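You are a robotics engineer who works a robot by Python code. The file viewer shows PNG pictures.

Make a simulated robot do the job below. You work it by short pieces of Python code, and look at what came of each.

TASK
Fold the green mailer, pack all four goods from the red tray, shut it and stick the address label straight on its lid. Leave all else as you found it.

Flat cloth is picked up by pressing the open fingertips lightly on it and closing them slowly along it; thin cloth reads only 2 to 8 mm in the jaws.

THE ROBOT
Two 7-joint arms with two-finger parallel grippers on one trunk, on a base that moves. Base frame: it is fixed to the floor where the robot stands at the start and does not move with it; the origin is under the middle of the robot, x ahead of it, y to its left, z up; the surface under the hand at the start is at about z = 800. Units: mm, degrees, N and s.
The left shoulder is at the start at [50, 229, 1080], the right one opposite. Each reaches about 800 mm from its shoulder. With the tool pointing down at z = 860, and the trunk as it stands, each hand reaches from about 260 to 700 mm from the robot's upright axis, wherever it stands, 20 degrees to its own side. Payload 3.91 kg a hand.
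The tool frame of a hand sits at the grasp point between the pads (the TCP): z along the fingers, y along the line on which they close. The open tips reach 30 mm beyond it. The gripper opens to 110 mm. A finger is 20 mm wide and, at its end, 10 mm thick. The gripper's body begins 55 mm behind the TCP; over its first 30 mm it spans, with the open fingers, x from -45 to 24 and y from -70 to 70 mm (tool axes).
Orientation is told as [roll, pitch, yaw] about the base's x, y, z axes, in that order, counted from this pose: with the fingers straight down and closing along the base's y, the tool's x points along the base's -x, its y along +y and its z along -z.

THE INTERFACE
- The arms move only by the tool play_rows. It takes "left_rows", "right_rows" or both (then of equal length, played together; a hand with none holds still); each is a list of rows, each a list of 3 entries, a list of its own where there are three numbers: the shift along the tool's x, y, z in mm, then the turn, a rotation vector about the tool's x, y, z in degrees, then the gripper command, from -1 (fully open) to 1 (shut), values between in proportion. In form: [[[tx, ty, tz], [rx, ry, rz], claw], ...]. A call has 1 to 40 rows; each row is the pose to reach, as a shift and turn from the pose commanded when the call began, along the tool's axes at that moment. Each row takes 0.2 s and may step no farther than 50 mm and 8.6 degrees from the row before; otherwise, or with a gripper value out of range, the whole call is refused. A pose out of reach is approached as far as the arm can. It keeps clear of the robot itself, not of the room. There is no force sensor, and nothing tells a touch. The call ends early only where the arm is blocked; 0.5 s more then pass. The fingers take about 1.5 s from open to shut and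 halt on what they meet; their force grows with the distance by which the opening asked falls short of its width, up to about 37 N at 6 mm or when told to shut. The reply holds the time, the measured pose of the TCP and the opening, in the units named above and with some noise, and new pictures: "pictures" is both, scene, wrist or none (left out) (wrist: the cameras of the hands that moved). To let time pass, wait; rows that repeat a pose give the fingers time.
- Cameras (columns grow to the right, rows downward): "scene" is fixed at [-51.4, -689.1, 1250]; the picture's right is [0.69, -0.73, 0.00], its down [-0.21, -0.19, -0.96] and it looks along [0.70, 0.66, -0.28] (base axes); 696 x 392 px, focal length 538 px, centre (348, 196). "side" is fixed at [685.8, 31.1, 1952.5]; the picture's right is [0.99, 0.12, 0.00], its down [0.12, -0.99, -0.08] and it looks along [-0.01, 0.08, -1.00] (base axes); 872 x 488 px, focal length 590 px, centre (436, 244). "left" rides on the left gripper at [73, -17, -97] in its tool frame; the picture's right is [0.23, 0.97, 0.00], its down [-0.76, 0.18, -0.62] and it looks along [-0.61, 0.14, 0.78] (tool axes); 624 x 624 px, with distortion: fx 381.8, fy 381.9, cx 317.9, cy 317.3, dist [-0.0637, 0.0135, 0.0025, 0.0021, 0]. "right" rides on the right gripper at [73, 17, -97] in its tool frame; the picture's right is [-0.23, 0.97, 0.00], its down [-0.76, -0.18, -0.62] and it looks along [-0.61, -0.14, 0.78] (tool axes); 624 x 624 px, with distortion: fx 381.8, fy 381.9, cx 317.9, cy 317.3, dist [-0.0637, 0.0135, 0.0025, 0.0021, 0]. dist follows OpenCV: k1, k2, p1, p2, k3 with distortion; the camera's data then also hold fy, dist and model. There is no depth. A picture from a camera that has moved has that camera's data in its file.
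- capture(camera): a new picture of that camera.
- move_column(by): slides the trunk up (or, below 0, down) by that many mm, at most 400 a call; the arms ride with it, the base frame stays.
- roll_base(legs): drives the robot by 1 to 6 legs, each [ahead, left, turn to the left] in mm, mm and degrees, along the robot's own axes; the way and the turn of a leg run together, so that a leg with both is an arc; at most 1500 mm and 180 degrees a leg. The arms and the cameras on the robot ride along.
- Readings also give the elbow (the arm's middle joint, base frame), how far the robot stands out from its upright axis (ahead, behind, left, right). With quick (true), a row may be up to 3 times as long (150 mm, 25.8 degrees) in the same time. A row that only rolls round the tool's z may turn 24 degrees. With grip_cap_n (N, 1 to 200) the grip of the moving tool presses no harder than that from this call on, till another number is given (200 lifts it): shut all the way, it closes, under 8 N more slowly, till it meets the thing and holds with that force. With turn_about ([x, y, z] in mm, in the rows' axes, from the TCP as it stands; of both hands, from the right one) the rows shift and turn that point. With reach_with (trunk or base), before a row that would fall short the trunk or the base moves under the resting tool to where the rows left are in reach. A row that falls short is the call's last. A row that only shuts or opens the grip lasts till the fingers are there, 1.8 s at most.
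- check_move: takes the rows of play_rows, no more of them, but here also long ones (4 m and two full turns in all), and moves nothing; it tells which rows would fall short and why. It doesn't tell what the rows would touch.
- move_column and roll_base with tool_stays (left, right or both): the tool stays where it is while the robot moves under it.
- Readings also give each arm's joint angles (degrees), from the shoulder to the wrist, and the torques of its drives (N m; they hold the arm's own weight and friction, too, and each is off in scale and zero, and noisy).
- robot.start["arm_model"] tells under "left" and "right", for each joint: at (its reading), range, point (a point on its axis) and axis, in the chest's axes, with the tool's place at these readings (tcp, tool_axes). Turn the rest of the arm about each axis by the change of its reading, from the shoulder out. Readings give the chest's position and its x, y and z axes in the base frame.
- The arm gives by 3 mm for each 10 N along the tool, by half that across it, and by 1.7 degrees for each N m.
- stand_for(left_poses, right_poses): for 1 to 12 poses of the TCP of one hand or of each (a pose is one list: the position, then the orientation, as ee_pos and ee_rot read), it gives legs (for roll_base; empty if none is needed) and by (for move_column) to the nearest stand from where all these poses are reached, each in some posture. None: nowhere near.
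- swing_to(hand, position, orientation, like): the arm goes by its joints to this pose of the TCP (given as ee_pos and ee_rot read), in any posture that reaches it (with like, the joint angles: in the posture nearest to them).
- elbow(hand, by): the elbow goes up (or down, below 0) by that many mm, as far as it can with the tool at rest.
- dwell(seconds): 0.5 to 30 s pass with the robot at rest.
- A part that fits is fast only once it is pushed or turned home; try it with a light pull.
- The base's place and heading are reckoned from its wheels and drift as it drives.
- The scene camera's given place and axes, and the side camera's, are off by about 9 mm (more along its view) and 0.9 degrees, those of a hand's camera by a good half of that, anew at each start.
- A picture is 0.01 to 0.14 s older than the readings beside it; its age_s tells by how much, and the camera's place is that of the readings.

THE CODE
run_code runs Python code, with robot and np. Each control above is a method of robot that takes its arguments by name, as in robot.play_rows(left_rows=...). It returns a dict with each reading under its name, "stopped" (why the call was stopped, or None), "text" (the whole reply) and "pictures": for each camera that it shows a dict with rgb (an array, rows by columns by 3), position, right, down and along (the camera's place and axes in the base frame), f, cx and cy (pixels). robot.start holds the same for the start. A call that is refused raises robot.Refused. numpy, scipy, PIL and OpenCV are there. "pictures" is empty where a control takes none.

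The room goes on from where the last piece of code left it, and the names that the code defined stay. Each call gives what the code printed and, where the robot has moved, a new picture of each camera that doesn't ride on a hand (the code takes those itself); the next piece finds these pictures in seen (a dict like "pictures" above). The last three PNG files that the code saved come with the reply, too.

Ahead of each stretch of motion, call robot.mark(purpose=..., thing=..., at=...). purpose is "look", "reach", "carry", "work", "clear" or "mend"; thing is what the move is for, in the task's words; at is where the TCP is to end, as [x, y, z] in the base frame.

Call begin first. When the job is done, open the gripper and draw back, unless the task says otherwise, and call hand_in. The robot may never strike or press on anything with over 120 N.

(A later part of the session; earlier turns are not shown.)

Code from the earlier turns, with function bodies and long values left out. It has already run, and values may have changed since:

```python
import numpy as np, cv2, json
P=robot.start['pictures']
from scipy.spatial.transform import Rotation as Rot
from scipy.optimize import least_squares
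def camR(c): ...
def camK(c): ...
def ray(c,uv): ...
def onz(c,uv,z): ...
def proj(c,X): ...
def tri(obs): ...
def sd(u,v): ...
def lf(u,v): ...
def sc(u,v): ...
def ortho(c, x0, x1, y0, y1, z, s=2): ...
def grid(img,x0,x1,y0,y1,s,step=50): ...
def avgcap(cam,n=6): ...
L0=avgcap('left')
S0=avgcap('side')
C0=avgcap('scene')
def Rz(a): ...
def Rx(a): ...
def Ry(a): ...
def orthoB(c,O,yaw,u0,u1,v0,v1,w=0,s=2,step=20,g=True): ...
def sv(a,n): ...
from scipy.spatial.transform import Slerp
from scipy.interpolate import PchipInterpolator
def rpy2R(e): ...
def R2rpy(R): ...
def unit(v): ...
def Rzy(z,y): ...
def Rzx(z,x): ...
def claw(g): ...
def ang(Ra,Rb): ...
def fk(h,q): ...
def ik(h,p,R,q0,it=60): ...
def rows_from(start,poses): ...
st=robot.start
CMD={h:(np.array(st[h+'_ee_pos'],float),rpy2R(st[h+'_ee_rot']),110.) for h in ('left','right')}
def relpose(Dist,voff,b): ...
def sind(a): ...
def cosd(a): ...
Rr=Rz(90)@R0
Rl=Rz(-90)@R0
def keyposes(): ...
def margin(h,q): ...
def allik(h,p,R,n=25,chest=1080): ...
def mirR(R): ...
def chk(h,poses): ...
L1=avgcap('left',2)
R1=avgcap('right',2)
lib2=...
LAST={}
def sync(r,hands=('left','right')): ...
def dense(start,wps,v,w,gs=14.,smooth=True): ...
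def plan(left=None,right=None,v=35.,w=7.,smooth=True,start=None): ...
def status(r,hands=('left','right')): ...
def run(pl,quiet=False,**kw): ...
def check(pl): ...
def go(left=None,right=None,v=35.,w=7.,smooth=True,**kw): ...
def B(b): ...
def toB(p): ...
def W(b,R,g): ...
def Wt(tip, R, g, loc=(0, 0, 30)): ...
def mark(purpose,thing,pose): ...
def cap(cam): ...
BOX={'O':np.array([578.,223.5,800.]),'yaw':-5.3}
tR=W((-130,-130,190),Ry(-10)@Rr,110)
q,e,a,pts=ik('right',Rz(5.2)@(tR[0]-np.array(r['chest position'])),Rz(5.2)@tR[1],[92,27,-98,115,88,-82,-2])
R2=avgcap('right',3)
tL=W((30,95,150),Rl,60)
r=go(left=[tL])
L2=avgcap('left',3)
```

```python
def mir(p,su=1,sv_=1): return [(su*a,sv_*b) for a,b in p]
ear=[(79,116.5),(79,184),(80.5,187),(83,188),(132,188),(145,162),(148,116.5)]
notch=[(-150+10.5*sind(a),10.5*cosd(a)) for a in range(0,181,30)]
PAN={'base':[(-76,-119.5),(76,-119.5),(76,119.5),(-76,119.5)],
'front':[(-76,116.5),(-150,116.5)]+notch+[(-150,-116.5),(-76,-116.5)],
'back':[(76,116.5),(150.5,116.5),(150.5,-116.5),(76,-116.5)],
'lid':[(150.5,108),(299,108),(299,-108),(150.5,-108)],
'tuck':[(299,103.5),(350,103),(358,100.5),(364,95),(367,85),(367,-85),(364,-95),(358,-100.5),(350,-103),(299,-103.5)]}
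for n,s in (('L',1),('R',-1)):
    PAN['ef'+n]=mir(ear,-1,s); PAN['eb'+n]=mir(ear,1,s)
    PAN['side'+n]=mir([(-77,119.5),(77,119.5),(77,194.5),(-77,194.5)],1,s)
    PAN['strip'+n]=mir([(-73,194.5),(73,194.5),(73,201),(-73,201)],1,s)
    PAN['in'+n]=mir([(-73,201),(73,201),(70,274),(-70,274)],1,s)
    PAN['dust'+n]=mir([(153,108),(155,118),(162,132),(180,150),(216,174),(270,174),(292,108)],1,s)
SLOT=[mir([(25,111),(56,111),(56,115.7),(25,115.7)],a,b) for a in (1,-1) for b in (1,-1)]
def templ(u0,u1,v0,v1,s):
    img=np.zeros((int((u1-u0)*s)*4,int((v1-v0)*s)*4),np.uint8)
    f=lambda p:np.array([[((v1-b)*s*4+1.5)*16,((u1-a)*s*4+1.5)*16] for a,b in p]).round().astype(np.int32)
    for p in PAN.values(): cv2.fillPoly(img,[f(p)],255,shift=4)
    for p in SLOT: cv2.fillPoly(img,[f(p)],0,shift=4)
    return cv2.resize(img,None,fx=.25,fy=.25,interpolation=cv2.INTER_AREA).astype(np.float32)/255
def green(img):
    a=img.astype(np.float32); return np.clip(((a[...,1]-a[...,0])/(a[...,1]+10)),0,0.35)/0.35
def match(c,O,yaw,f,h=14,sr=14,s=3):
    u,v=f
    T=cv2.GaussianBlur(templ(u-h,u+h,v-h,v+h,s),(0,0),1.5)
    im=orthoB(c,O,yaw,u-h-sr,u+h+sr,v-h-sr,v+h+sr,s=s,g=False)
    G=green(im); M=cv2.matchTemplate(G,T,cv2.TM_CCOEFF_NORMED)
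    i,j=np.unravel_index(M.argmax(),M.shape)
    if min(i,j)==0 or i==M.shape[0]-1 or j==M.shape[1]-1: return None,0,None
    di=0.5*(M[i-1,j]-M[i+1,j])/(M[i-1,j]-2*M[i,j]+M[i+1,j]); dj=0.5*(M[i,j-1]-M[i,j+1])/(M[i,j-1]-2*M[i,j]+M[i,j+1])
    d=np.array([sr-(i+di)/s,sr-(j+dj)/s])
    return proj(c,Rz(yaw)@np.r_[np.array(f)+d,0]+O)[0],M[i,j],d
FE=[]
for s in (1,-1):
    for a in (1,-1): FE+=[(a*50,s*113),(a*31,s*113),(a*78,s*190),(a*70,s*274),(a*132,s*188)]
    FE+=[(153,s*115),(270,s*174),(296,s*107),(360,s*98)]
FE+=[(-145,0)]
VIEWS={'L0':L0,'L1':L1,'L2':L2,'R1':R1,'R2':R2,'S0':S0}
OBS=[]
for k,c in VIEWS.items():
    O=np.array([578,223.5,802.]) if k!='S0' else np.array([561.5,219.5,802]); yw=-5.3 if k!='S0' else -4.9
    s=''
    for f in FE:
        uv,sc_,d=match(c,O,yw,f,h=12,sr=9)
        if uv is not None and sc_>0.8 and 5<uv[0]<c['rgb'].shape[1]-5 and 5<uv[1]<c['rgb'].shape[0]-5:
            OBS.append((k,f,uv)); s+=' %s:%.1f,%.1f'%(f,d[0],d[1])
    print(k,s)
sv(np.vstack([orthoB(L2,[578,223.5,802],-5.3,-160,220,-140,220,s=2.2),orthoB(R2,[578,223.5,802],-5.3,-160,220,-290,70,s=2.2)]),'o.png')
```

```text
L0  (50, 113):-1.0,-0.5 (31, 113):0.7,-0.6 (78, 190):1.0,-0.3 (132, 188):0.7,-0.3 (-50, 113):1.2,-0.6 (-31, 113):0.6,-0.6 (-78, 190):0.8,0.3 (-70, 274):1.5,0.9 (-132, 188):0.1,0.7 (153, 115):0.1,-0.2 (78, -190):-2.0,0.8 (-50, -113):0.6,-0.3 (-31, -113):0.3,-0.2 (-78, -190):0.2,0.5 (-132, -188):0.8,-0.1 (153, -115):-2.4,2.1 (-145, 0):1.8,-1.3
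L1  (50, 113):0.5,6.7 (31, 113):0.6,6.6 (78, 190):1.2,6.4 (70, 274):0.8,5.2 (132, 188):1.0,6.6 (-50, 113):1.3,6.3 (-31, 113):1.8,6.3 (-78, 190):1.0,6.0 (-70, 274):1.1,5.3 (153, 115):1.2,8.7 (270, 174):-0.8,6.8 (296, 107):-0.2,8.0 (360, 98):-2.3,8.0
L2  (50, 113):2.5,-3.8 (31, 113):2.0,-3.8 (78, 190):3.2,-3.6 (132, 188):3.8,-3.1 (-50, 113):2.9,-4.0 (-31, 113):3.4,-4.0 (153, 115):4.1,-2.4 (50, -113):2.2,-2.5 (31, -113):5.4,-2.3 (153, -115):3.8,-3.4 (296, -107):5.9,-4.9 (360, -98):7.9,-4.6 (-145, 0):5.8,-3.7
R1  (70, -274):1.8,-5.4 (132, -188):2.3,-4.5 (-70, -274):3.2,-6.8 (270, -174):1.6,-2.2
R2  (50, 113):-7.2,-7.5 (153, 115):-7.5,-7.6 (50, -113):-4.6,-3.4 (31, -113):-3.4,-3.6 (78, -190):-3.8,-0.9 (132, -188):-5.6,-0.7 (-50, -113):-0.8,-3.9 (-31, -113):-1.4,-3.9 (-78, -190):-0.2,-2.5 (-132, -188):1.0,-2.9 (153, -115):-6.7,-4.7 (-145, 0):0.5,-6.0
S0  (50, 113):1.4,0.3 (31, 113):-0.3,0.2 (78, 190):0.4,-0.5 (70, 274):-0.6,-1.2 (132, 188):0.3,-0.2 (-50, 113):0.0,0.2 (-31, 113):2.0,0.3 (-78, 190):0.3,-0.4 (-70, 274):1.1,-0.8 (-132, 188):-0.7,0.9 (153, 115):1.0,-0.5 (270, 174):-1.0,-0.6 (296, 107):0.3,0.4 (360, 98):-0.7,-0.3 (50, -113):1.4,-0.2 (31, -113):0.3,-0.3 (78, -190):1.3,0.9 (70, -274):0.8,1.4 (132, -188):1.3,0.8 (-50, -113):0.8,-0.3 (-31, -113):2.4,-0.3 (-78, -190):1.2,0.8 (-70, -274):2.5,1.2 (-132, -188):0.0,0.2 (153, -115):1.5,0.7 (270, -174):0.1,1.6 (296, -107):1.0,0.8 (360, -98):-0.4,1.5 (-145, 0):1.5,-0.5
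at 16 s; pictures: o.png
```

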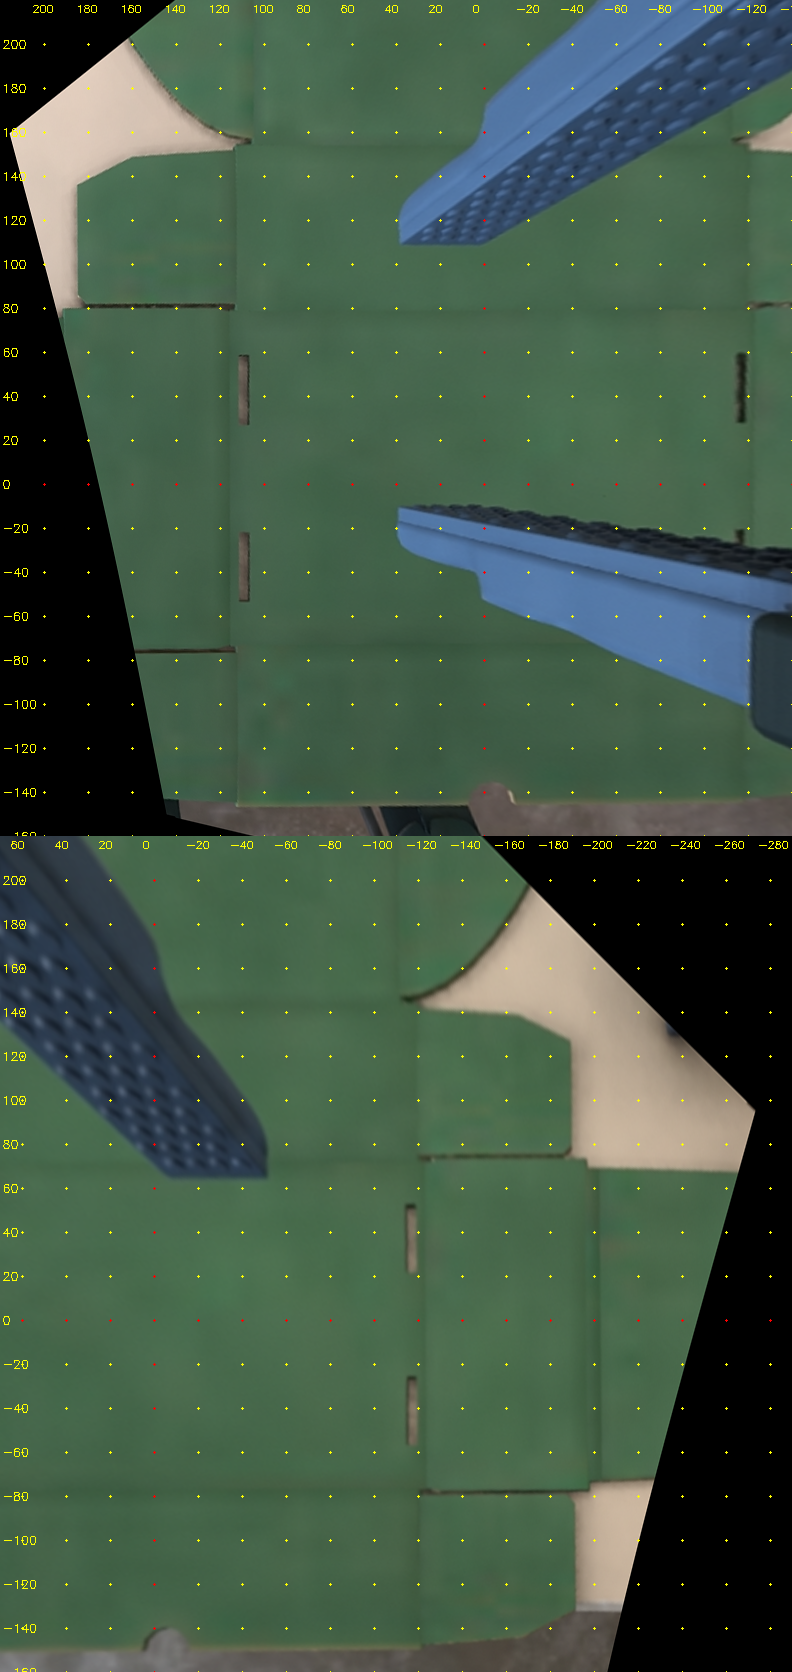

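```python
def corr(c,x):
    c=dict(c); R=camR(c)
    c['position']=np.array(c['position'])+R.T@x[:3]
    R2=Rot.from_rotvec(np.radians(x[3:6])).as_matrix()@R
    c['right'],c['down'],c['along']=R2
    return c
# nominal camera in tool frame, from the start data
def toolcam(h):
    c=dict(P[h]); R=rpy2R(st[h+'_ee_rot']); p=np.array(st[h+'_ee_pos'])
    c['position']=R.T@(c['position']-p)
    for k in ('right','down','along'): c[k]=R.T@c[k]
    return c
TC={h:toolcam(h) for h in ('left','right')}
print(TC['left']['position'],TC['right']['position'])
TC['left']['position']=np.array([73,-17,-97.]); TC['right']['position']=np.array([73,17,-97.])
FING={'left':[((10,-55,30),lf(353,441)),((-10,-55,30),lf(353,512)),((10,55,30),lf(932,567)),((-10,55,30),lf(891,638)),((10,-30.2,30),(244.5,234.5)),((10,30.2,30),(406,269.5)),((-10,30.2,30),(389.5,304))],
'right':[((10,-55,30),lf(353,533)),((-10,-55,30),lf(391,604)),((10,55,30),lf(908,415)),((-10,55,30),lf(910,512))]}
for h in FING:
    print(h,[proj(TC[h],X)[0]-uv for X,uv in FING[h]])
SCO=[((-77,117),sc(246,455)),((-77,-117),sc(466,597)),((78,117),sc(495,390)),((-70,274),sc(145,378)),((70,274),sc(357,330)),((-70,-274),sc(674,716)),((70,-274),sc(920,620)),((152,110),sc(600,367)),((152,-112),sc(836,472)),((132,-188),sc(902,527))]
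def res(x,pr=False):
    O=np.r_[x[0:3]]; yw=x[3]; cl,cr,cs,cc=x[4:10],x[10:16],x[16:22],x[22:28]; od=x[28:31]; scl=x[31]; fz=x[32]; fw=x[33]
    out=[]
    for k,f,uv in OBS:
        X=Rz(yw)@np.r_[np.array(f)*(1+scl/100),0]+O
        if k=='L0': X=Rz(od[2])@(X-O)+O+np.r_[od[:2],0]
        c=corr(VIEWS[k],{'L':cl,'R':cr,'S':cs}[k[0]])
        out+=list((proj(c,X)[0]-uv)/(1.0 if k[0]!='S' else 0.5))
    for f,uv in SCO: out+=list((proj(corr(C0,cc),Rz(yw)@np.r_[np.array(f)*(1+scl/100),0]+O)[0]-uv)/0.8)
    for h,cx in (('left',cl),('right',cr)):
        for X,uv in FING[h]: out+=list((proj(corr(TC[h],cx),np.array(X)+[np.sign(X[0])*fw,0,fz])[0]-uv)/1.5)
    if pr: print(np.round(out,1))
    out+=list(cl/[3,3,4,.4,.4,.4])+list(cr/[3,3,4,.4,.4,.4])+list(cs/[6,6,10,.7,.7,.7])+list(cc/[6,6,10,.7,.7,.7])+list(od/[6,6,0.5])+[scl/1,fz/1,fw/1]
    return np.array(out)
x0=np.zeros(34); x0[:4]=[578,223.5,802,-5.3]
sol=least_squares(res,x0,loss='soft_l1'); x=sol.x
sig=np.sqrt(np.diag(np.linalg.inv(sol.jac.T@sol.jac)))
np.set_printoptions(precision=2)
print('box',x[:4],sig[:4]); print('L',x[4:10],sig[4:10]); print('R',x[10:16],sig[10:16]); print('S',x[16:22]); print('C',x[22:28]); print('od',x[28:31],'scale,fz,fw',x[31:]); print(np.sqrt(np.mean(res(x)**2)))
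np.set_printoptions(precision=1)
print(res(x)[-80:-30])
```

```text
[ 72.  -17.  -93.7] [ 73.2  16.6 -97.5]
left [array([-3.1, -9.6]), array([-3.3,  3.3]), array([ -4.1, -12.1]), array([-4.8, -8.1]), array([ -1.9, -10.1]), array([ -4.2, -11.7]), array([-5.1, -4.6])]
right [array([-0.6,  4.6]), array([1.3, 8.6]), array([10.7,  3.3]), array([9.7, 3.3])]
box [577.82 221.65 798.72  -4.94] [0.29 0.28 1.12 0.08]
L [ 0.15 -3.12 -1.15 -0.12  0.57  0.55] [0.66 0.78 1.04 0.1  0.12 0.09]
R [ 3.12  3.05 -3.87 -0.26  0.38  0.3 ] [0.56 0.91 1.04 0.13 0.11 0.08]
S [ 1.89  0.25 -5.87  0.04 -0.69 -0.13]
C [ 0.52 -2.39  9.66 -0.47  0.05  0.47]
od [-0.83 -4.19 -0.07] scale,fz,fw [ 0.5   0.36 -0.61]
0.8042461114696206
[ 0.4  0.5 -0.7 -0.3  0.1  0.5 -0.5 -0.7  0.6 -0.   0.4 -0.  -0.3  0.4 -0.3 -0.1 -0.4 -0.1 -0.1  0.1  0.4 -0.3  1.5  0.1 -0.4  0.2 -0.8 -0.4  2.   0.6  1.6
  6.4 -1.3 -0.7 -1.  -0.2  1.9  0.4 -1.  -0.4 -1.   1.9 -0.3  0.1 -0.3  0.8  0.6  0.8  0.5 -1.7]
at 16 s; pictures: none, as the robot has not moved
```

```python
rr=LAST['r']
print(rpy2R(rr['left_ee_rot']).T@(L2['position']-rr['left_ee_pos']), rpy2R([-0.1,0.1,-5.3]).T@(L1['position']-[595.5,469.1,1128.4]))
print(rpy2R(rr['right_ee_rot']).T@(R2['position']-rr['right_ee_pos']), rpy2R([0,0,-5.3]).T@(R1['position']-[496.4,-285.2,1140.9]))
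r_=robot.capture(camera='left'); print(r_.keys())
for i in range(3): print(cap('left')['position'])
a=cv2.resize(L2['rgb'][215:335,170:470],None,fx=4,fy=4,interpolation=cv2.INTER_CUBIC)
sv(a,'h.png')
```

```text
[ 72.9 -18.6 -94.3] [ 73.3 -16.4 -94.2]
[ 72.9  18.9 -97.7] [ 72.9  16.7 -98.3]
dict_keys(['stopped', 'text', 'taken', 'pictures'])
[ 605.3  388.5 1044.8]
[ 605.3  388.5 1044.8]
[ 605.3  388.5 1044.8]
at 16 s; pictures: h.png
```

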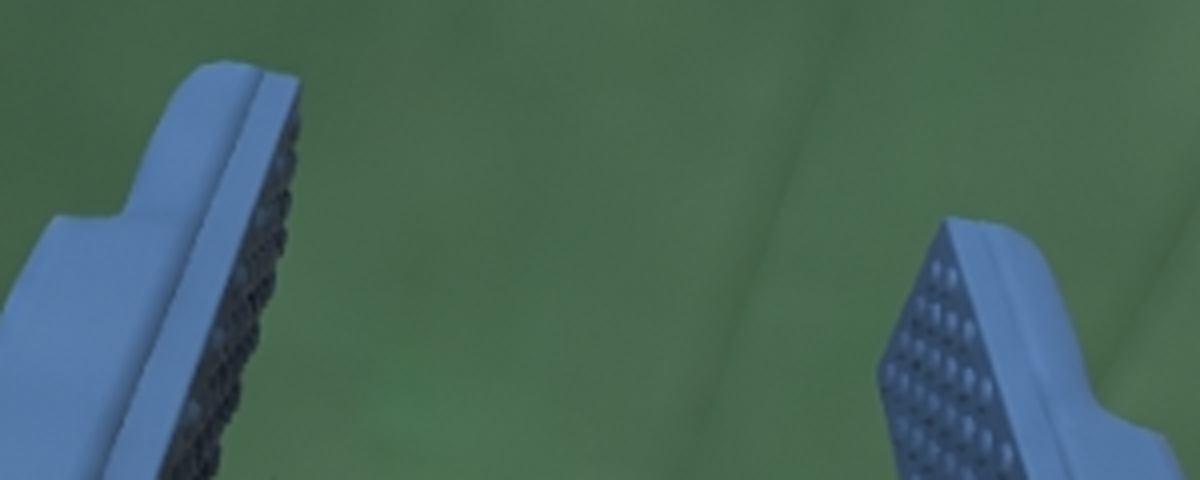

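```python
FING['left'].pop(1)
sol=least_squares(res,x,loss='soft_l1'); x=sol.x; print(np.round(x[:4],2),np.round(x[31:],2))
CAL={'left':x[4:10].copy(),'right':x[10:16].copy(),'side':x[16:22].copy(),'scene':x[22:28].copy()}
def cap(cam): return corr(robot.capture(camera=cam)['pictures'][cam],CAL[cam])
BOX={'O':np.array([x[0],x[1],797.0]),'yaw':float(x[3])}
HU=76.4
def forkF(th,tau,g,depth=None,r=None,v=-60):
    R=Ry(-tau)@Rr
    e=np.array([-cosd(th),0,sind(th)]); n=np.array([-sind(th),0,-cosd(th)]); h=np.array([-HU,v,1.])
    tip=h+74*e+n+depth*R[:,2] if r is None else h+r*e+n
    return Wt(tip,R,g,(0,g/2,30))
pre=[Wt((-157,-70,50),Ry(-30)@Rr,50,(0,25,30)),Wt((-157,-60,-10),Ry(-35)@Rr,50,(0,25,30))]
hold=[Wt((35,85,25),Rl,20),Wt((35,85,0.5),Rl,20)]
pl=plan(left=hold,right=pre)
print(check(pl))
robot.mark(purpose='reach',thing='green mailer',at=pre[-1][0].round(1).tolist())
r=run(pl)
sv(np.hstack([cap('left')['rgb'],cap('right')['rgb']]),'h.png')
```

```text
[577.7 221.8 798.9  -4.9] [ 0.5  0.4 -0.4]
True
TEXT ["left joints allow a turn about the tool's z of: [140.0, -250.0]", "right joints allow a turn about the tool's z of: [200.0, -250.0]"]
t 18.2
  left box [35.1 83.8 36.2] err [ 0.1 -1.2  5.7] rot [ 0.  -0.2  0. ] gap 19.9 q [74, 24, -92, 84, 76, -80, -28] tau [13.54, 0.09, 4.63, 0.83, -0.16, 0.34, 0.05]
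  right box [-155.4  -59.2   28.7] err [-1.7  0.8 -0.2] rot [-0.1 -0.1 -0.1] gap 50.1 q [78, 15, -125, 132, 27, -94, 40] tau [10.36, -0.39, 4.41, 3.87, -0.43, -0.43, 0.07]
at 18 s; pictures: scene, side, h.png
```

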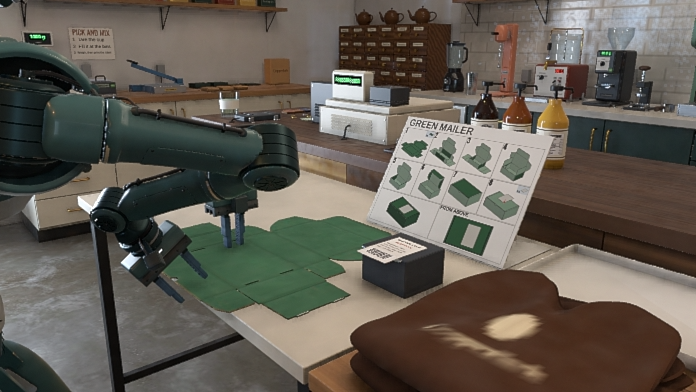

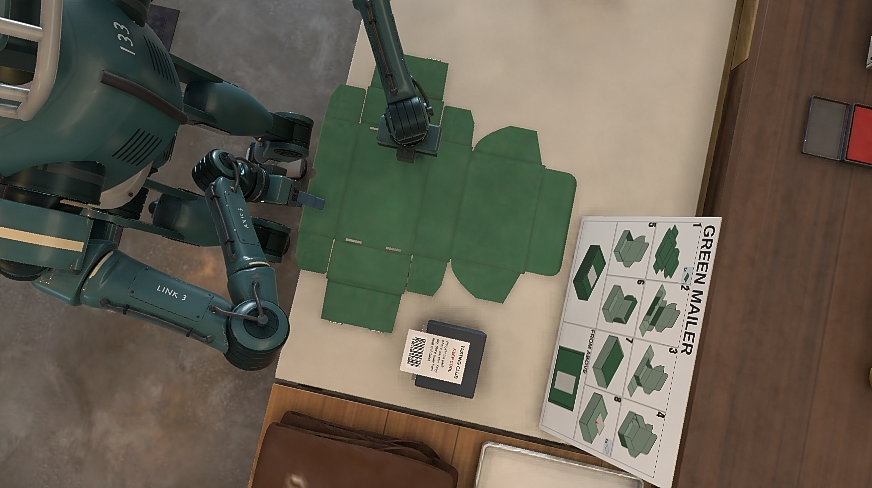

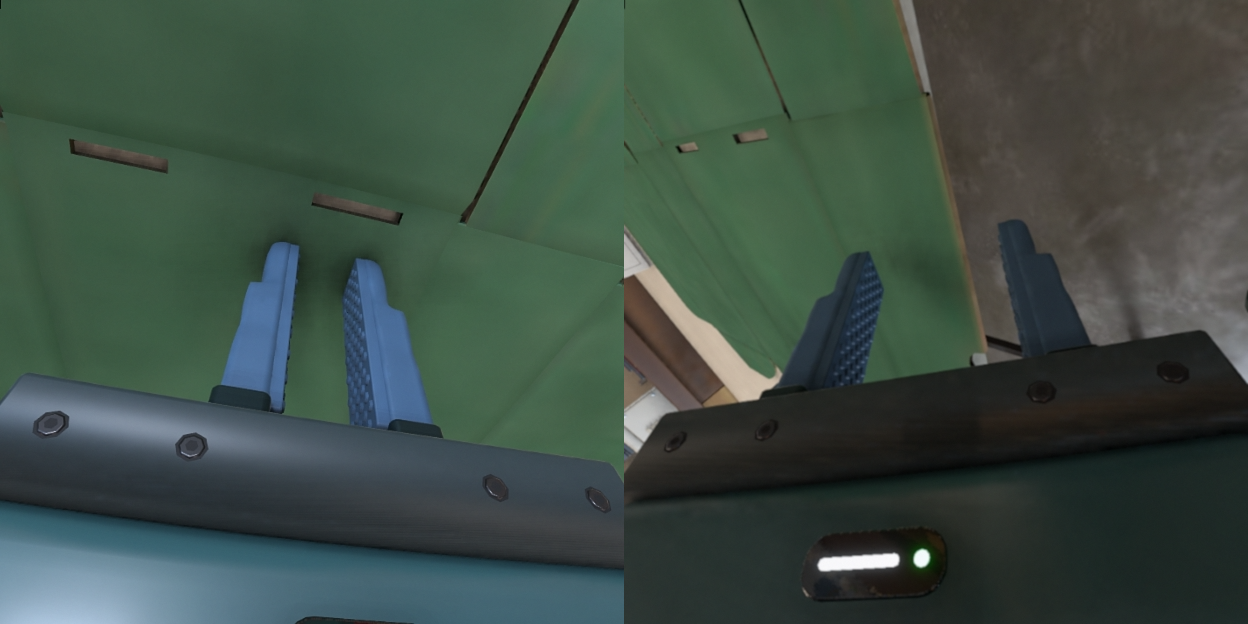

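```python
BOX['O'][2]=798.5
MOUNT={'left':np.array([73,-17,-97.]),'right':np.array([73,17,-97.])}
def camtcp(h):
    c=robot.capture(camera=h)['pictures'][h]
    Rt=camR(c).T@camR(TC[h])
    return np.array(c['position'])-Rt@MOUNT[h],Rt
for h in ('left','right'):
    p,R=camtcp(h); print(h,toB(p),toB(LAST['r'][h+'_ee_pos']))
wp=[forkF(0,35,50,depth=14),forkF(12,35,50,depth=15),forkF(25,34,50,depth=16),forkF(40,32,50,depth=18),forkF(58,30,50,depth=20),forkF(75,15,50,r=53),forkF(90,3,50,r=52),forkF(108,0,50,r=52),forkF(125,0,50,r=52)]
pl=plan(right=wp,v=14,w=5)
assert check(pl)
mark('work','green mailer',wp[-1])
r=run(pl)
a=np.hstack([cap('left')['rgb'],cap('right')['rgb']]); s1=cap('scene')
back=[W((-82,-60,66),Rr,70)]
r=go(right=back,v=18)
b=np.hstack([cap('left')['rgb'],cap('right')['rgb']])
sv(np.vstack([a,b]),'h.png')
```

```text
left [35.6 84.3 32.6] [35.1 83.8 34.7]
right [-155.1  -60.1   28.9] [-155.4  -59.2   27.2]
TEXT ["right joints allow a turn about the tool's z of: [190.0, -150.0]"]
t 21.8
  right box [-25.2 -59.7  75.5] err [-2.8  0.3  1.3] rot [-0.   0.5  0.4] gap 50.6 q [89, 23, -107, 98, 87, -73, -15] tau [13.97, 0.78, 5.99, -0.68, -1.18, 0.28, 0.16]
TEXT ["right joints allow a turn about the tool's z of: [180.0, -170.0]"]
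t 23.3
  right box [-81.5 -59.9  65.3] err [ 0.5  0.1 -0.7] rot [ 0.2 -0.2  0.1] gap 70.2 q [88, 25, -108, 111, 81, -73, -3] tau [12.09, -1.1, 5.61, 1.53, -0.13, -0.07, 0.11]
at 23 s; pictures: scene, side, h.png
```

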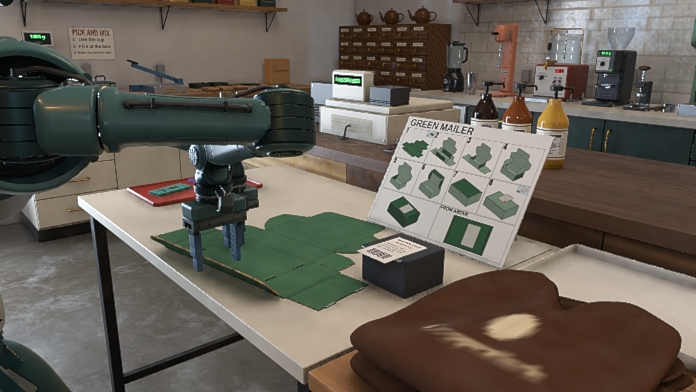

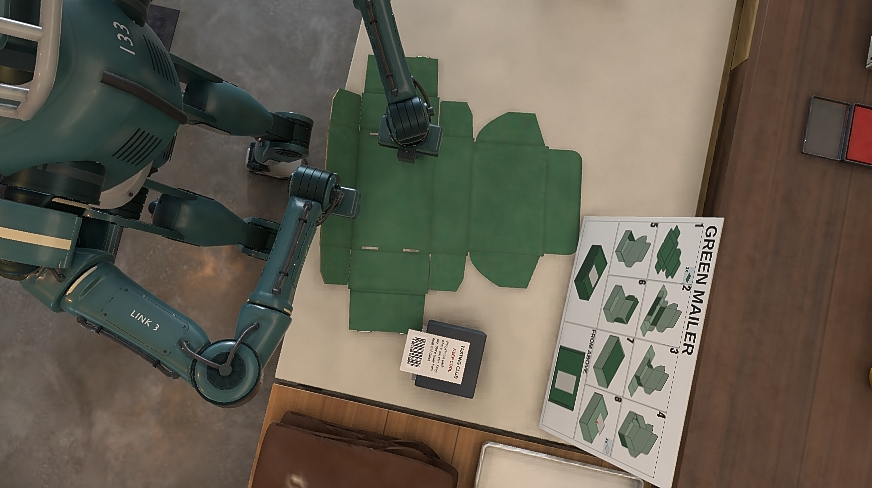

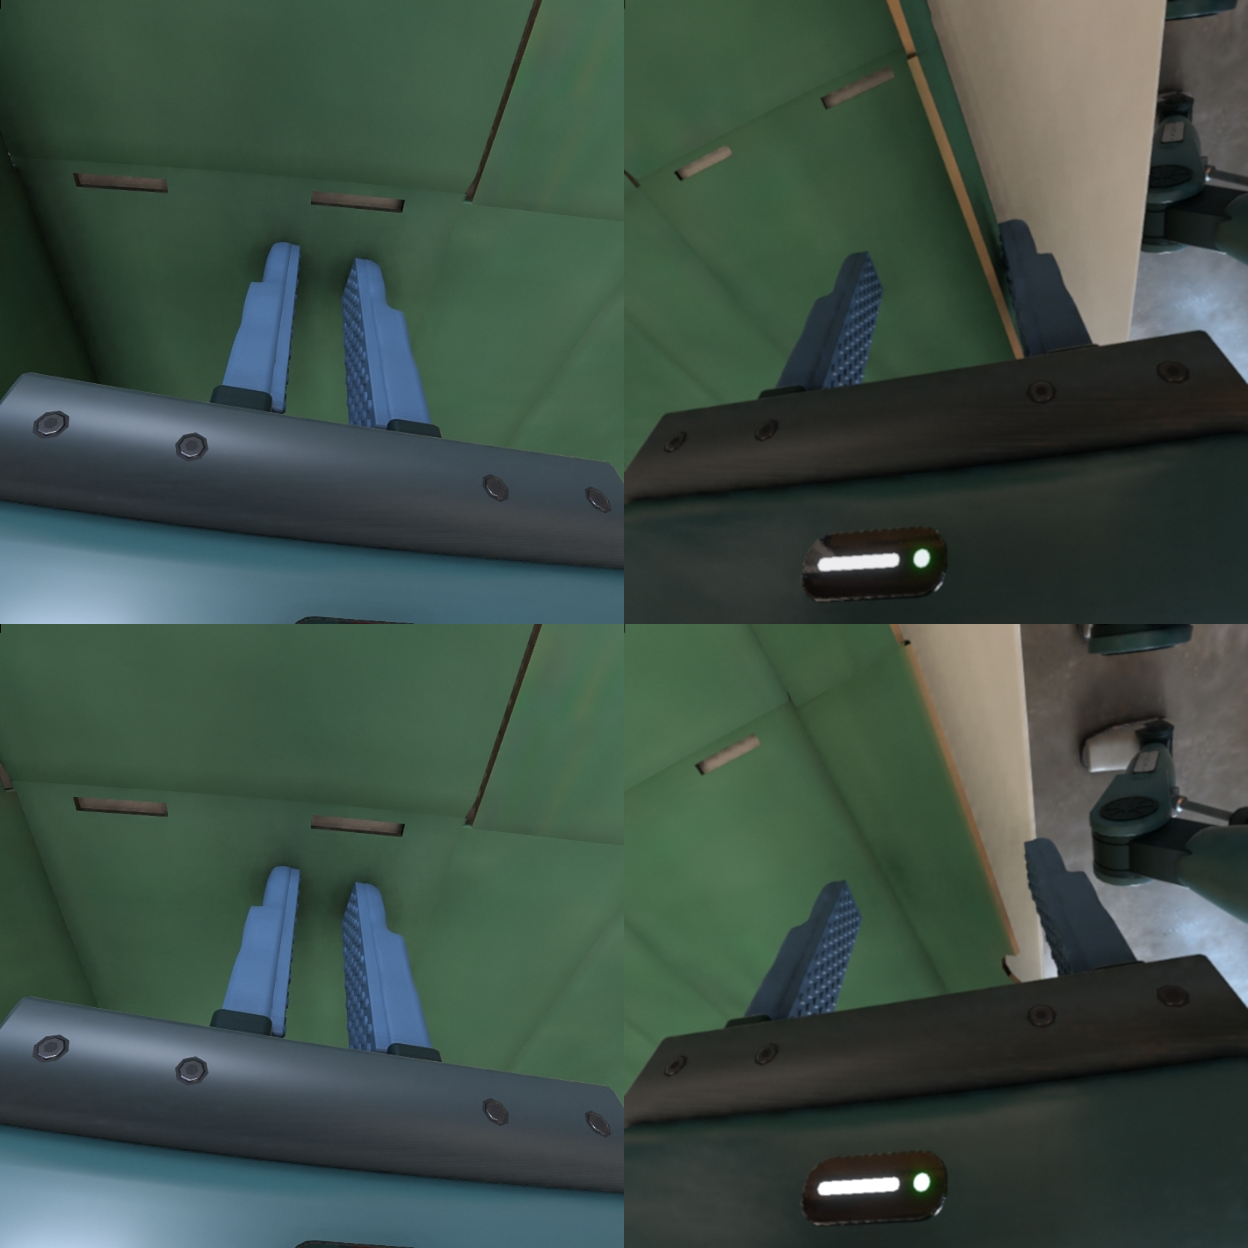

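```python
lib3=r'''
SC=1.005
# name: parent, point on hinge (u,v), outward direction (u,v)
TREE={'front':('base',(-76,0),(-1,0)),'back':('base',(76,0),(1,0)),'lid':('back',(150.5,0),(1,0)),'tuck':('lid',(299,0),(1,0))}
for n,s in (('L',1),('R',-1)):
    TREE['ef'+n]=('front',(0,116.5*s),(0,s)); TREE['eb'+n]=('back',(0,116.5*s),(0,s))
    TREE['side'+n]=('base',(0,119.5*s),(0,s)); TREE['strip'+n]=('side'+n,(0,194.5*s),(0,s)); TREE['in'+n]=('strip'+n,(0,201*s),(0,s))
    TREE['dust'+n]=('lid',(0,108*s),(0,s))
def panT(S,name):
    if name=='base':
        R=Rz(S['yaw'])@Ry(S.get('pitch',0))@Rx(S.get('roll',0)); return R,np.array([S['x'],S['y'],S['z']])
    par,h,d=TREE[name]; R,t=panT(S,par)
    ax=np.cross(np.r_[d,0.],[0,0,1.]); Rh=Rot.from_rotvec(ax*np.radians(S.get(name,0))).as_matrix(); h=np.r_[h,0.]*SC
    return R@Rh,R@(h-Rh@h)+t
def pt(S,name,uv,w=0.):
    R,t=panT(S,name); uv=np.array(uv,float).reshape(-1,2)*SC
    X=np.c_[uv,np.full(len(uv),w)]@R.T+t
    return X if len(X)>1 else X[0]
def draw(c,S,k=1.,crop=None,col=(255,255,0),only=None):
    img=c['rgb']; o=np.zeros(2)
    if crop: img=img[crop[1]:crop[3],crop[0]:crop[2]]; o=np.array(crop[:2])
    img=cv2.resize(img,None,fx=k,fy=k,interpolation=cv2.INTER_CUBIC)
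    if S is None: return img
    Rc=camR(c)
    for n,p in list(PAN.items())+[('base',q) for q in SLOT]:
        if only and n not in only: continue
        X=pt(S,n,p)
        for a,b in zip(X,np.roll(X,-1,0)):
            m=max(2,int(np.linalg.norm(b-a)/4)); Q=a+np.linspace(0,1,m)[:,None]*(b-a)
            Y=(Q-c['position'])@Rc.T; ok=(Y[:,2]>5)&(np.hypot(Y[:,0],Y[:,1])<1.4*Y[:,2])
            if ok.any():
                for uv in (proj(c,Q[ok])-o+0.5)*k-0.5:
                    i,j=int(round(uv[1])),int(round(uv[0]))
                    if 0<=i<img.shape[0]-1 and 0<=j<img.shape[1]-1: img[i:i+1+(k>1.5),j:j+1+(k>1.5)]=col
    return img
def fit(S,free,obs,lines=(),verbose=True):
    # obs: (cam,panel,(u,v),pixel[,w]);  lines: (cam,panel,(u,v),(u,v),pixel[,w])
    def rs(x):
        T=dict(S); T.update(zip(free,x)); o=[]
        for ob in obs: o+=list(proj(ob[0],pt(T,ob[1],ob[2],ob[4] if len(ob)>4 else 0))[0]-ob[3])
        for ln in lines:
            w=ln[5] if len(ln)>5 else 0; c=ln[0]
            n=unit(np.cross(pt(T,ln[1],ln[2],w)-c['position'],pt(T,ln[1],ln[3],w)-c['position']))
            o.append(c['f']*(n@ray(c,[ln[4]])[0]))
        return np.r_[o,[(a-S.get(k,0))*0.01 for a,k in zip(x,free)]]
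    so=least_squares(rs,[S.get(k,0) for k in free],loss='soft_l1',f_scale=2.)
    T=dict(S); T.update(zip(free,map(float,so.x)))
    if verbose: print({k:round(T[k],1) for k in free},'res',np.round(so.fun[:-len(free)],1))
    return T
def setbox(S): BOX['O']=np.array([S['x'],S['y'],798.5]); BOX['yaw']=S['yaw']
'''
exec(lib3)
S={'x':x[0],'y':x[1],'z':799.5,'yaw':x[3]}
cl,cr,cs,cc=cap('left'),cap('right'),cap('side'),cap('scene')
ob=[(cl,'base',(-56,115.7),(74,173),1),(cl,'base',(-25,115.7),(168,180),1),(cl,'base',(25,115.7),(311,191),1),(cl,'base',(56,115.7),(405,199),1),(cl,'base',(-56,111),(77,186),1),(cl,'base',(56,111),(402,212),1),
(cr,'base',(-56,-115.7),(132,110),1),(cr,'base',(-25,-115.7),(72,142),1),(cr,'base',(-25,-111),(77,151),1),(cr,'front',(-150,-116.5),(281,19)),(cr,'front',(-150,-10.5),(391,330)),
(cs,'inR',(-70,-274),(349,329)),(cs,'inL',(-70,274),(368,55)),(cs,'inL',(70,274),(438,58)),(cs,'dustR',(270,-174),(527,288)),(cs,'dustL',(270,174),(534,114))]
S1=fit(S,['x','y','z','yaw','front'],ob)
# the state at the deepest push
cr_=dict(cr); 
sv(np.hstack([draw(cl,S1),draw(cr,S1)]),'h.png')
sv(np.hstack([draw(cs,S1,2,(300,30,620,350)),draw(cc,S1,2.5,(140,100,420,356))]),'o.png')
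```

```text
{'x': 594.8, 'y': 216.8, 'z': 798.7, 'yaw': 3.1, 'front': 44.8} res [-1.1 -2.  -3.3 -2.5  3.5 -0.9  0.6  0.1 -0.4 -1.3  0.5  0.1 -4.1 -3.3 -2.8 -4.  -0.4 -2.4 -0.   0.5  0.1 -0.4 -1.3  0.1  0.3 -0.2 -0.2  1.4 -1.6  0.6  0.4
  0.5]
at 23 s; pictures: h.png, o.png
```

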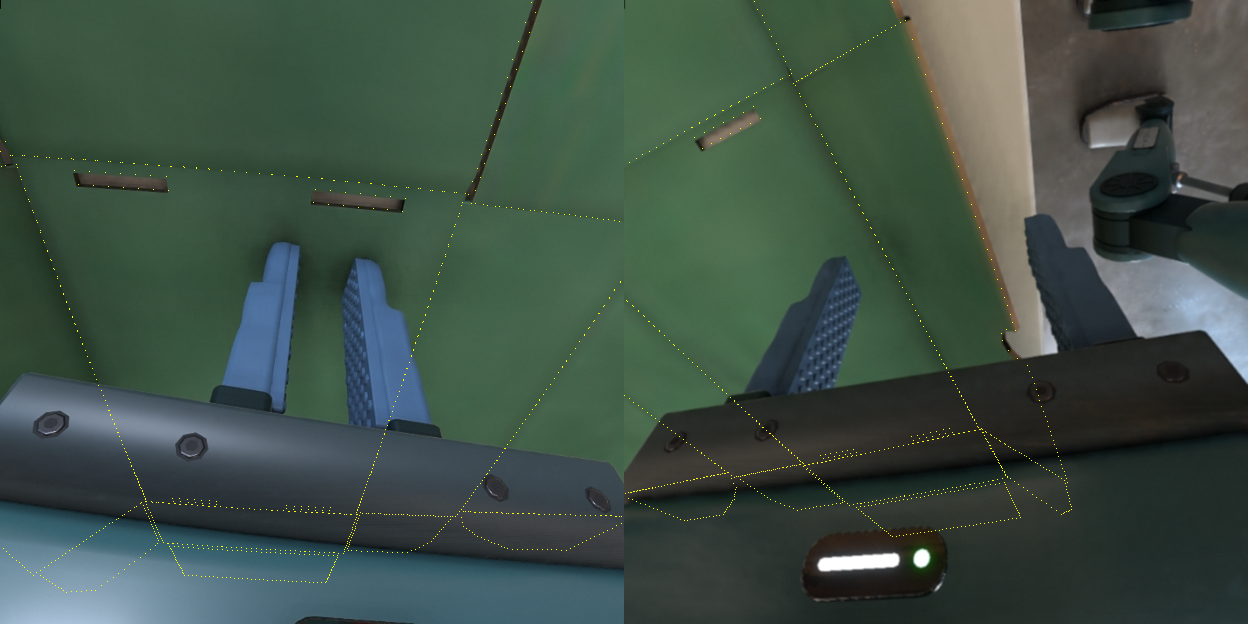

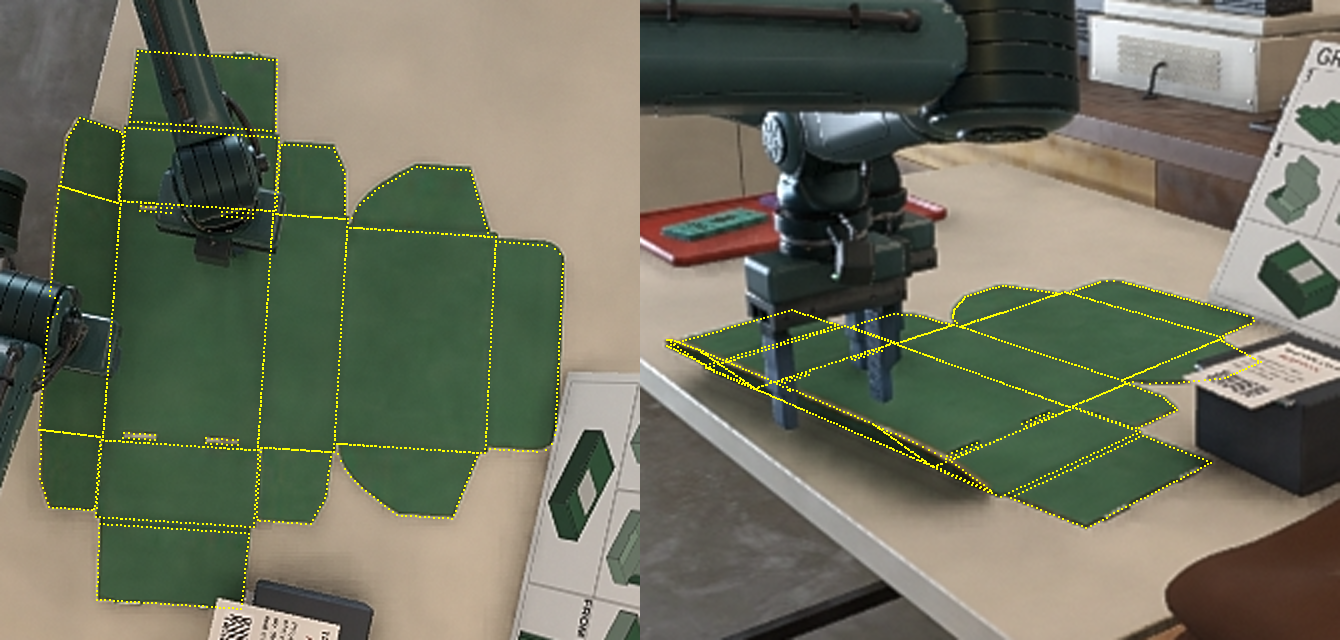

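```python
S=S1; S['z']=799.3; setbox(S)
def forkF2(th,g,r=55,v=-20,lean=20):
    R=Rx(lean)@Rr
    e=np.array([-cosd(th),0,sind(th)]); n=np.array([-sind(th),0,-cosd(th)]); h=np.array([-HU,v,1.])
    tip=h+r*e+n if th>=90 else h+74*e+n-[0,0,74-r]
    return Wt(tip,R,g,(0,g/2,30))
print(Rx(20)@Rr)
Lh=Rx(-20)@Rl
# lowest tip edge of a leaning finger is its camera-side edge (tool x=+10)
ZL=3.7   # reading height of the left tips on the card
pl_=toB(CMD['left'][0])
lw=[W(pl_+[0,0,16],Rz(-8)@Rl,30),Wt((40,50,ZL+10),Lh,50,(10,0,30)),Wt((40,48,ZL-6.5),Lh,50,(10,0,30))]
rw=[forkF2(42,50,r=52,v=-35,lean=12),forkF2(47,36,r=54)]
robot.mark(purpose='mend',thing='green mailer',at=lw[-1][0].round(1).tolist())
r=go(left=lw,right=rw,v=14,w=5)
wp=[forkF2(a,36) for a in (60,75,90,105,120,133,145)]
mark('work','green mailer',wp[-1])
r=go(right=wp,v=14,w=5)
c1=(cap('left'),cap('right'))
r=go(right=[W((-85,-35,66),Rx(12)@Rr,64)],v=18)
c2=(cap('left'),cap('right'))
sv(np.vstack([np.hstack([draw(c,dict(S,front=145)) for c in c1]),np.hstack([draw(c,dict(S,front=90)) for c in c2])]),'h.png')
```

```text
[[-0.  -1.   0. ]
 [-0.9  0.   0.3]
 [-0.3  0.  -0.9]]
TEXT ["left joints allow a turn about the tool's z of: [140.0, -200.0]", "right joints allow a turn about the tool's z of: [190.0, -150.0]"]
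t 26.0
  left box [40.7 48.1 36.6] err [ 0.7 -0.7  7.8] rot [-0.4 -0.2 -0.1] gap 50.1 q [68, 28, -84, 84, 80, -65, -28] tau [11.63, 0.09, 3.51, 1.11, -0.23, 0.2, 0.07]
  right box [-111.   -30.1   61.7] err [-1.4  0.1 -0.9] rot [-0.2 -0.2 -0.2] gap 36.1 q [82, 36, -104, 114, 83, -57, -21] tau [12.24, -0.56, 6.0, 2.31, -0.01, 0.18, 0.12]
TEXT ["right joints allow a turn about the tool's z of: [210.0, -130.0]"]
t 28.3
  right box [-17.  -29.2  66.2] err [-3.1  1.1  4.6] rot [-0.1  0.7  0.2] gap 37.2 q [81, 27, -99, 91, 95, -61, -38] tau [12.63, -0.44, 5.12, -1.38, -1.48, 1.09, -0.05]
TEXT ["right joints allow a turn about the tool's z of: [190.0, -150.0]"]
t 30.5
  right box [-86.2 -34.5  65.7] err [-1.2  0.5 -0.3] rot [ 0.1 -0.3  0.1] gap 64.3 q [85, 30, -105, 108, 84, -63, -20] tau [12.25, -1.07, 6.14, 1.54, 0.03, 0.1, 0.07]
at 31 s; pictures: scene, side, h.png
```

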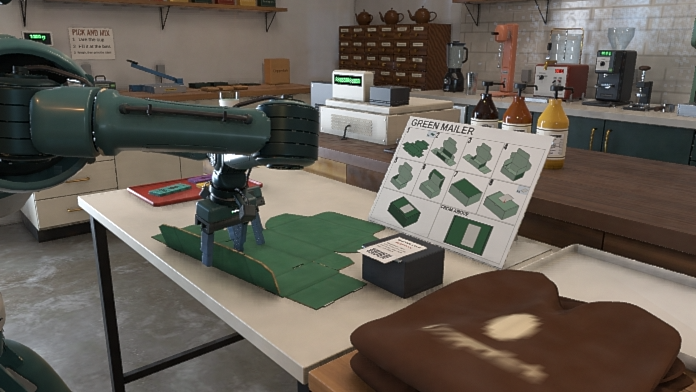

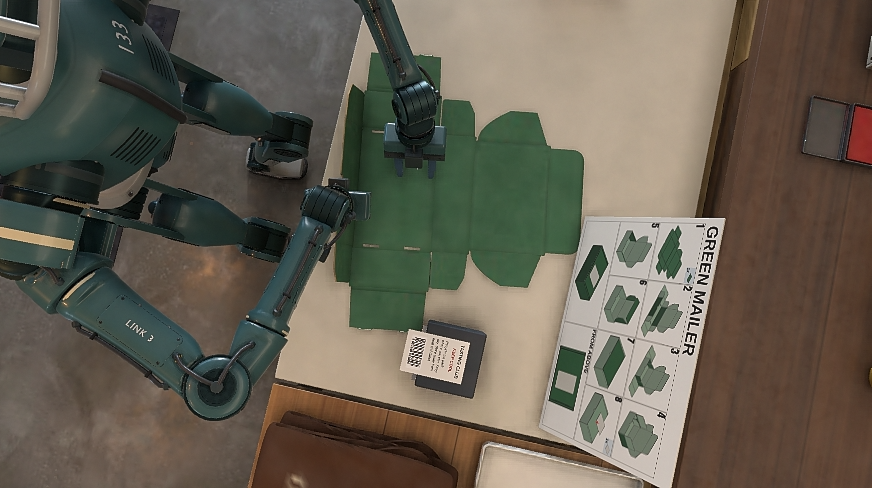

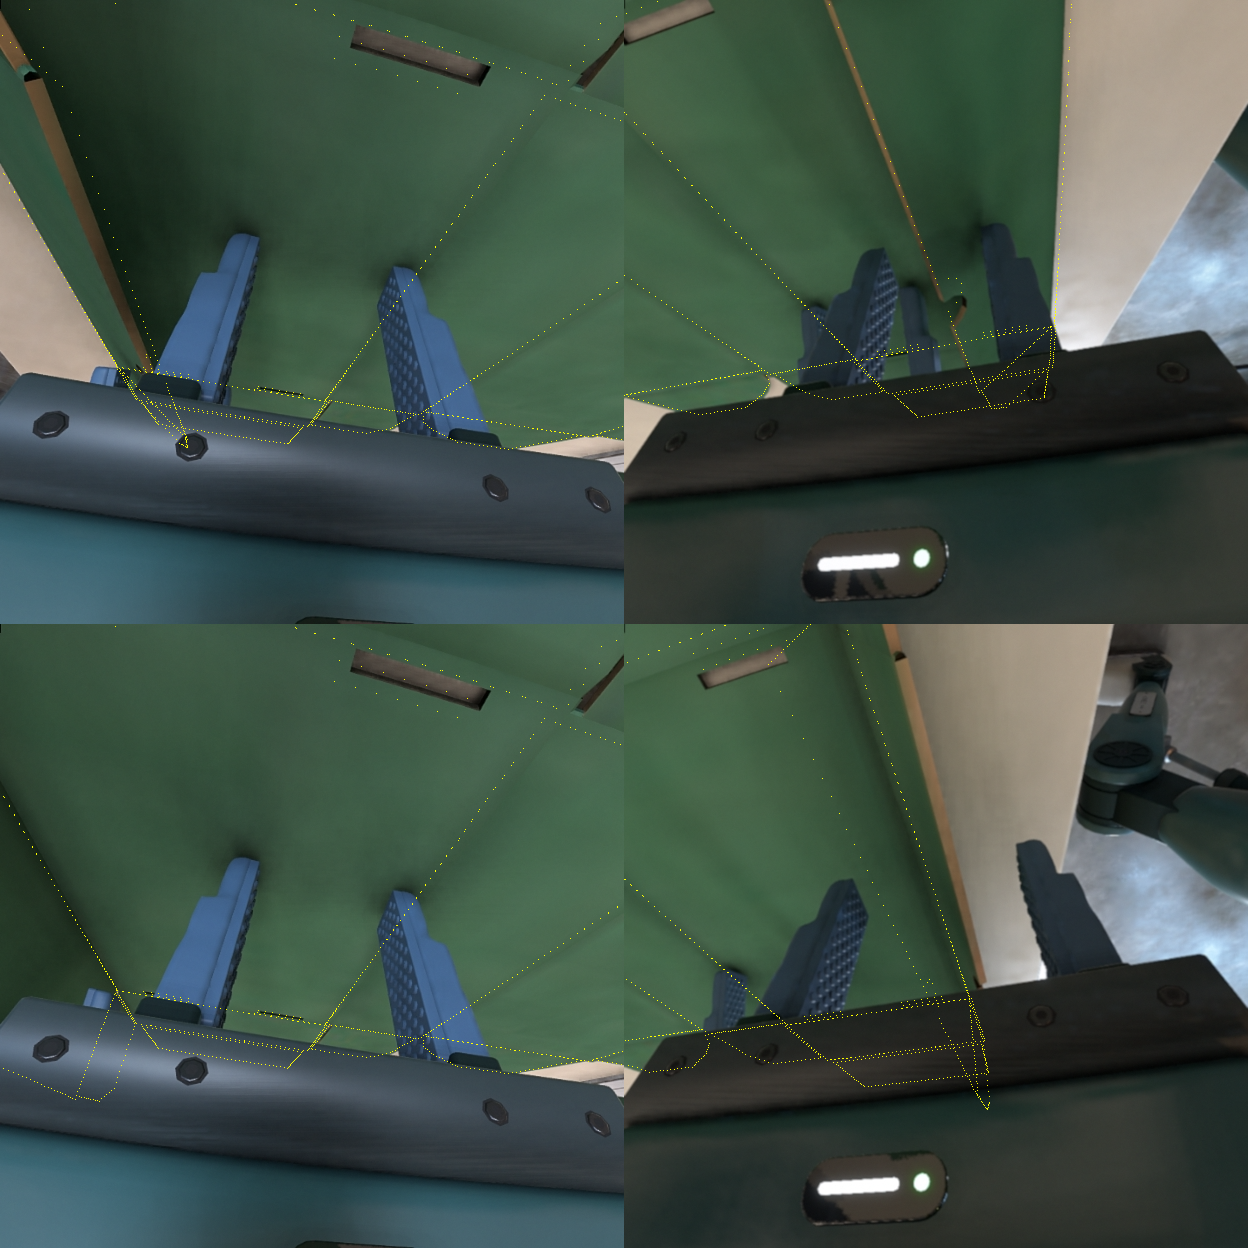

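```python
cs,cc=cap('side'),cap('scene')
l,rr_=c2
ob=[(l,'base',(25,115.7),(357,25),1),(l,'base',(56,115.7),(491,66),1),(l,'base',(56,111),(482,86),1),(l,'base',(25,111),(350,47),1),
(rr_,'base',(-25,-111),(81,66),1),(rr_,'base',(-56,-111),(164,36),1),(rr_,'front',(-150,-116.5),(277,37)),(rr_,'front',(-150,-10.5),(357,356)),
(cs,'inR',(-70,-274),(350,327)),(cs,'inL',(-70,274),(371,53)),(cs,'inL',(70,274),(441,57)),(cs,'dustR',(270,-174),(528,287)),(cs,'dustL',(270,174),(537,113))]
S2=fit(S,['x','y','z','yaw','front'],ob)
l,rr_=c1
S2d=fit(dict(S2,front=140),['front'],[(l,'front',(-150,116.5),(33,80)),(rr_,'front',(-150,-10.5),(320,302))],[(rr_,'front',(-150,-116),(-150,0),(206,3))])
sv(np.hstack([draw(cs,S2,2,(300,30,620,350)),draw(cc,S2,2.5,(140,100,420,356))]),'o.png')
```

```text
{'x': 596.8, 'y': 221.5, 'z': 801.3, 'yaw': 2.6, 'front': 71.9} res [ 1.  -1.2  0.2 -0.1 -2.4  0.1  1.6 -0.1  0.1 -2.1 -0.5  0.8 -0.6 -0.9  2.2  7.4 -2.3 -0.5 -0.3 -1.1 -0.8  0.1 -1.9  0.5 -0.4  0.2]
{'front': 141.3} res [-0.5 -6.2 -1.2  0.2  0.6]
at 31 s; pictures: o.png
```

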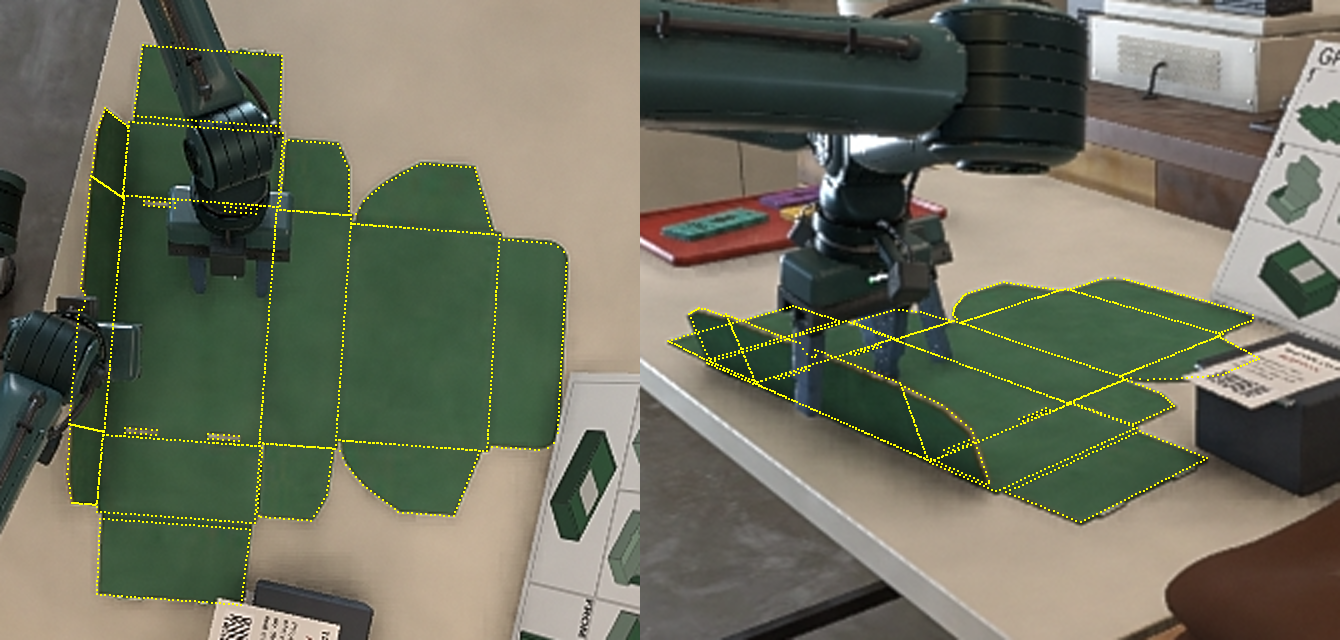

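```python
S=S2; S['z']=799.6; setbox(S)
rr=LAST['r']; CH=np.array(rr['chest position']); CY=-5.25
def myik(h,pose,q,dz=0):
    return ik(h,Rz(-CY)@(pose[0]-CH-[0,0,dz]),Rz(-CY)@pose[1],q)
BOXsave=dict(BOX)
BOX={'O':np.array([550,236,798.5]),'yaw':-5.2}
def rodR(tilt,yaw=0,cam='up',s=1):
    z=np.array([sind(yaw)*cosd(tilt),-s*cosd(yaw)*cosd(tilt),-sind(tilt)])
    return Rzx(z,{'up':(0,0,1),'near':(-1,0,0),'far':(1,0,0),'down':(0,0,-1)}[cam])
for dz in (-100,):
  for tip,t,yw in (((155,105,35),10,8),((86,105,80),10,0),((25,105,38),18,0)):
    p=Wt(tip,rodR(t,yw),0)
    print(tip)
    for q,el in allik('left',Rz(-CY)@(p[0]-CH-[0,0,dz])+[0,0,1080],Rz(-CY)@p[1],n=20)[:5]: print('    ',q,el-[0,0,1080]+[0,0,CH[2]+dz])
  for via in ('near','far'):
    K=[Wt((40,150,130),Rx(-25)@Rl,0),Wt((80,200,120),rodR(40,10,via),0),Wt((140,220,60),rodR(15,8),0),Wt((155,105,35),rodR(10,8),0),Wt((86,105,80),rodR(10),0),Wt((25,105,38),rodR(18),0)]
    K=[(p-[0,0,dz],R,g) for p,R,g in K]
    print(via,robot.check_move(left_rows=rows_from(CMD['left'],K))['text'])
BOX=BOXsave
```

```text
(155, 105, 35)
     [  66.6   41.1  -85.    61.7  -12.    59.  -104.5] [276.9 418.  965.7]
     [ 52.1  37.1 -55.3  61.7 -38.4  64.3 -91.9] [260.  402.8 913.1]
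     [ 40.2  23.7 -19.9  61.7 -70.8  78.5 -81.3] [249.4 347.3 855.4]
     [ 39.7  22.2 -17.   61.7 106.3 -80.1  99.2] [249.4 340.5 851.6]
     [  89.2   35.1 -131.9   61.7 -148.8  -62.3   53.6] [ 311.9  395.2 1045.1]
(86, 105, 80)
     [ 45.7  43.8 -45.6  79.6 -43.9  68.5 -82.2] [226.7 433.4 908.8]
     [ 35.7  31.9 -21.8  79.7 116.4 -80.3 106.8] [220.7 386.8 856. ]
     [  99.8   43.5 -135.3   79.7 -154.9  -61.6   54.5] [ 283.6  432.2 1088. ]
     [ 104.4  -10.6  145.    79.7  -76.6 -112.9   30.9] [ 351.3  183.1 1122.4]
(25, 105, 38)
     [ 56.3  58.6 -73.6  95.3 -32.6  52.5 -90.3] [201.  483.6 968.1]
     [ 28.5  44.9 -30.6  95.4 118.6 -69.  107.2] [173.2 440.6 871. ]
     [ 23.   35.4 -17.2  95.4 -72.1  78.9 -68.4] [167.6 403.8 833.8]
     [  87.3   57.2 -115.6   95.3   -3.9   47.2 -111.3] [ 232.2  480.  1044.9]
     [ 105.3   48.2 -143.3   95.4 -158.2  -49.4   49.5] [ 262.1  452.2 1103.4]
near every row is in reach
far every row is in reach
at 31 s; pictures: scene, side
```

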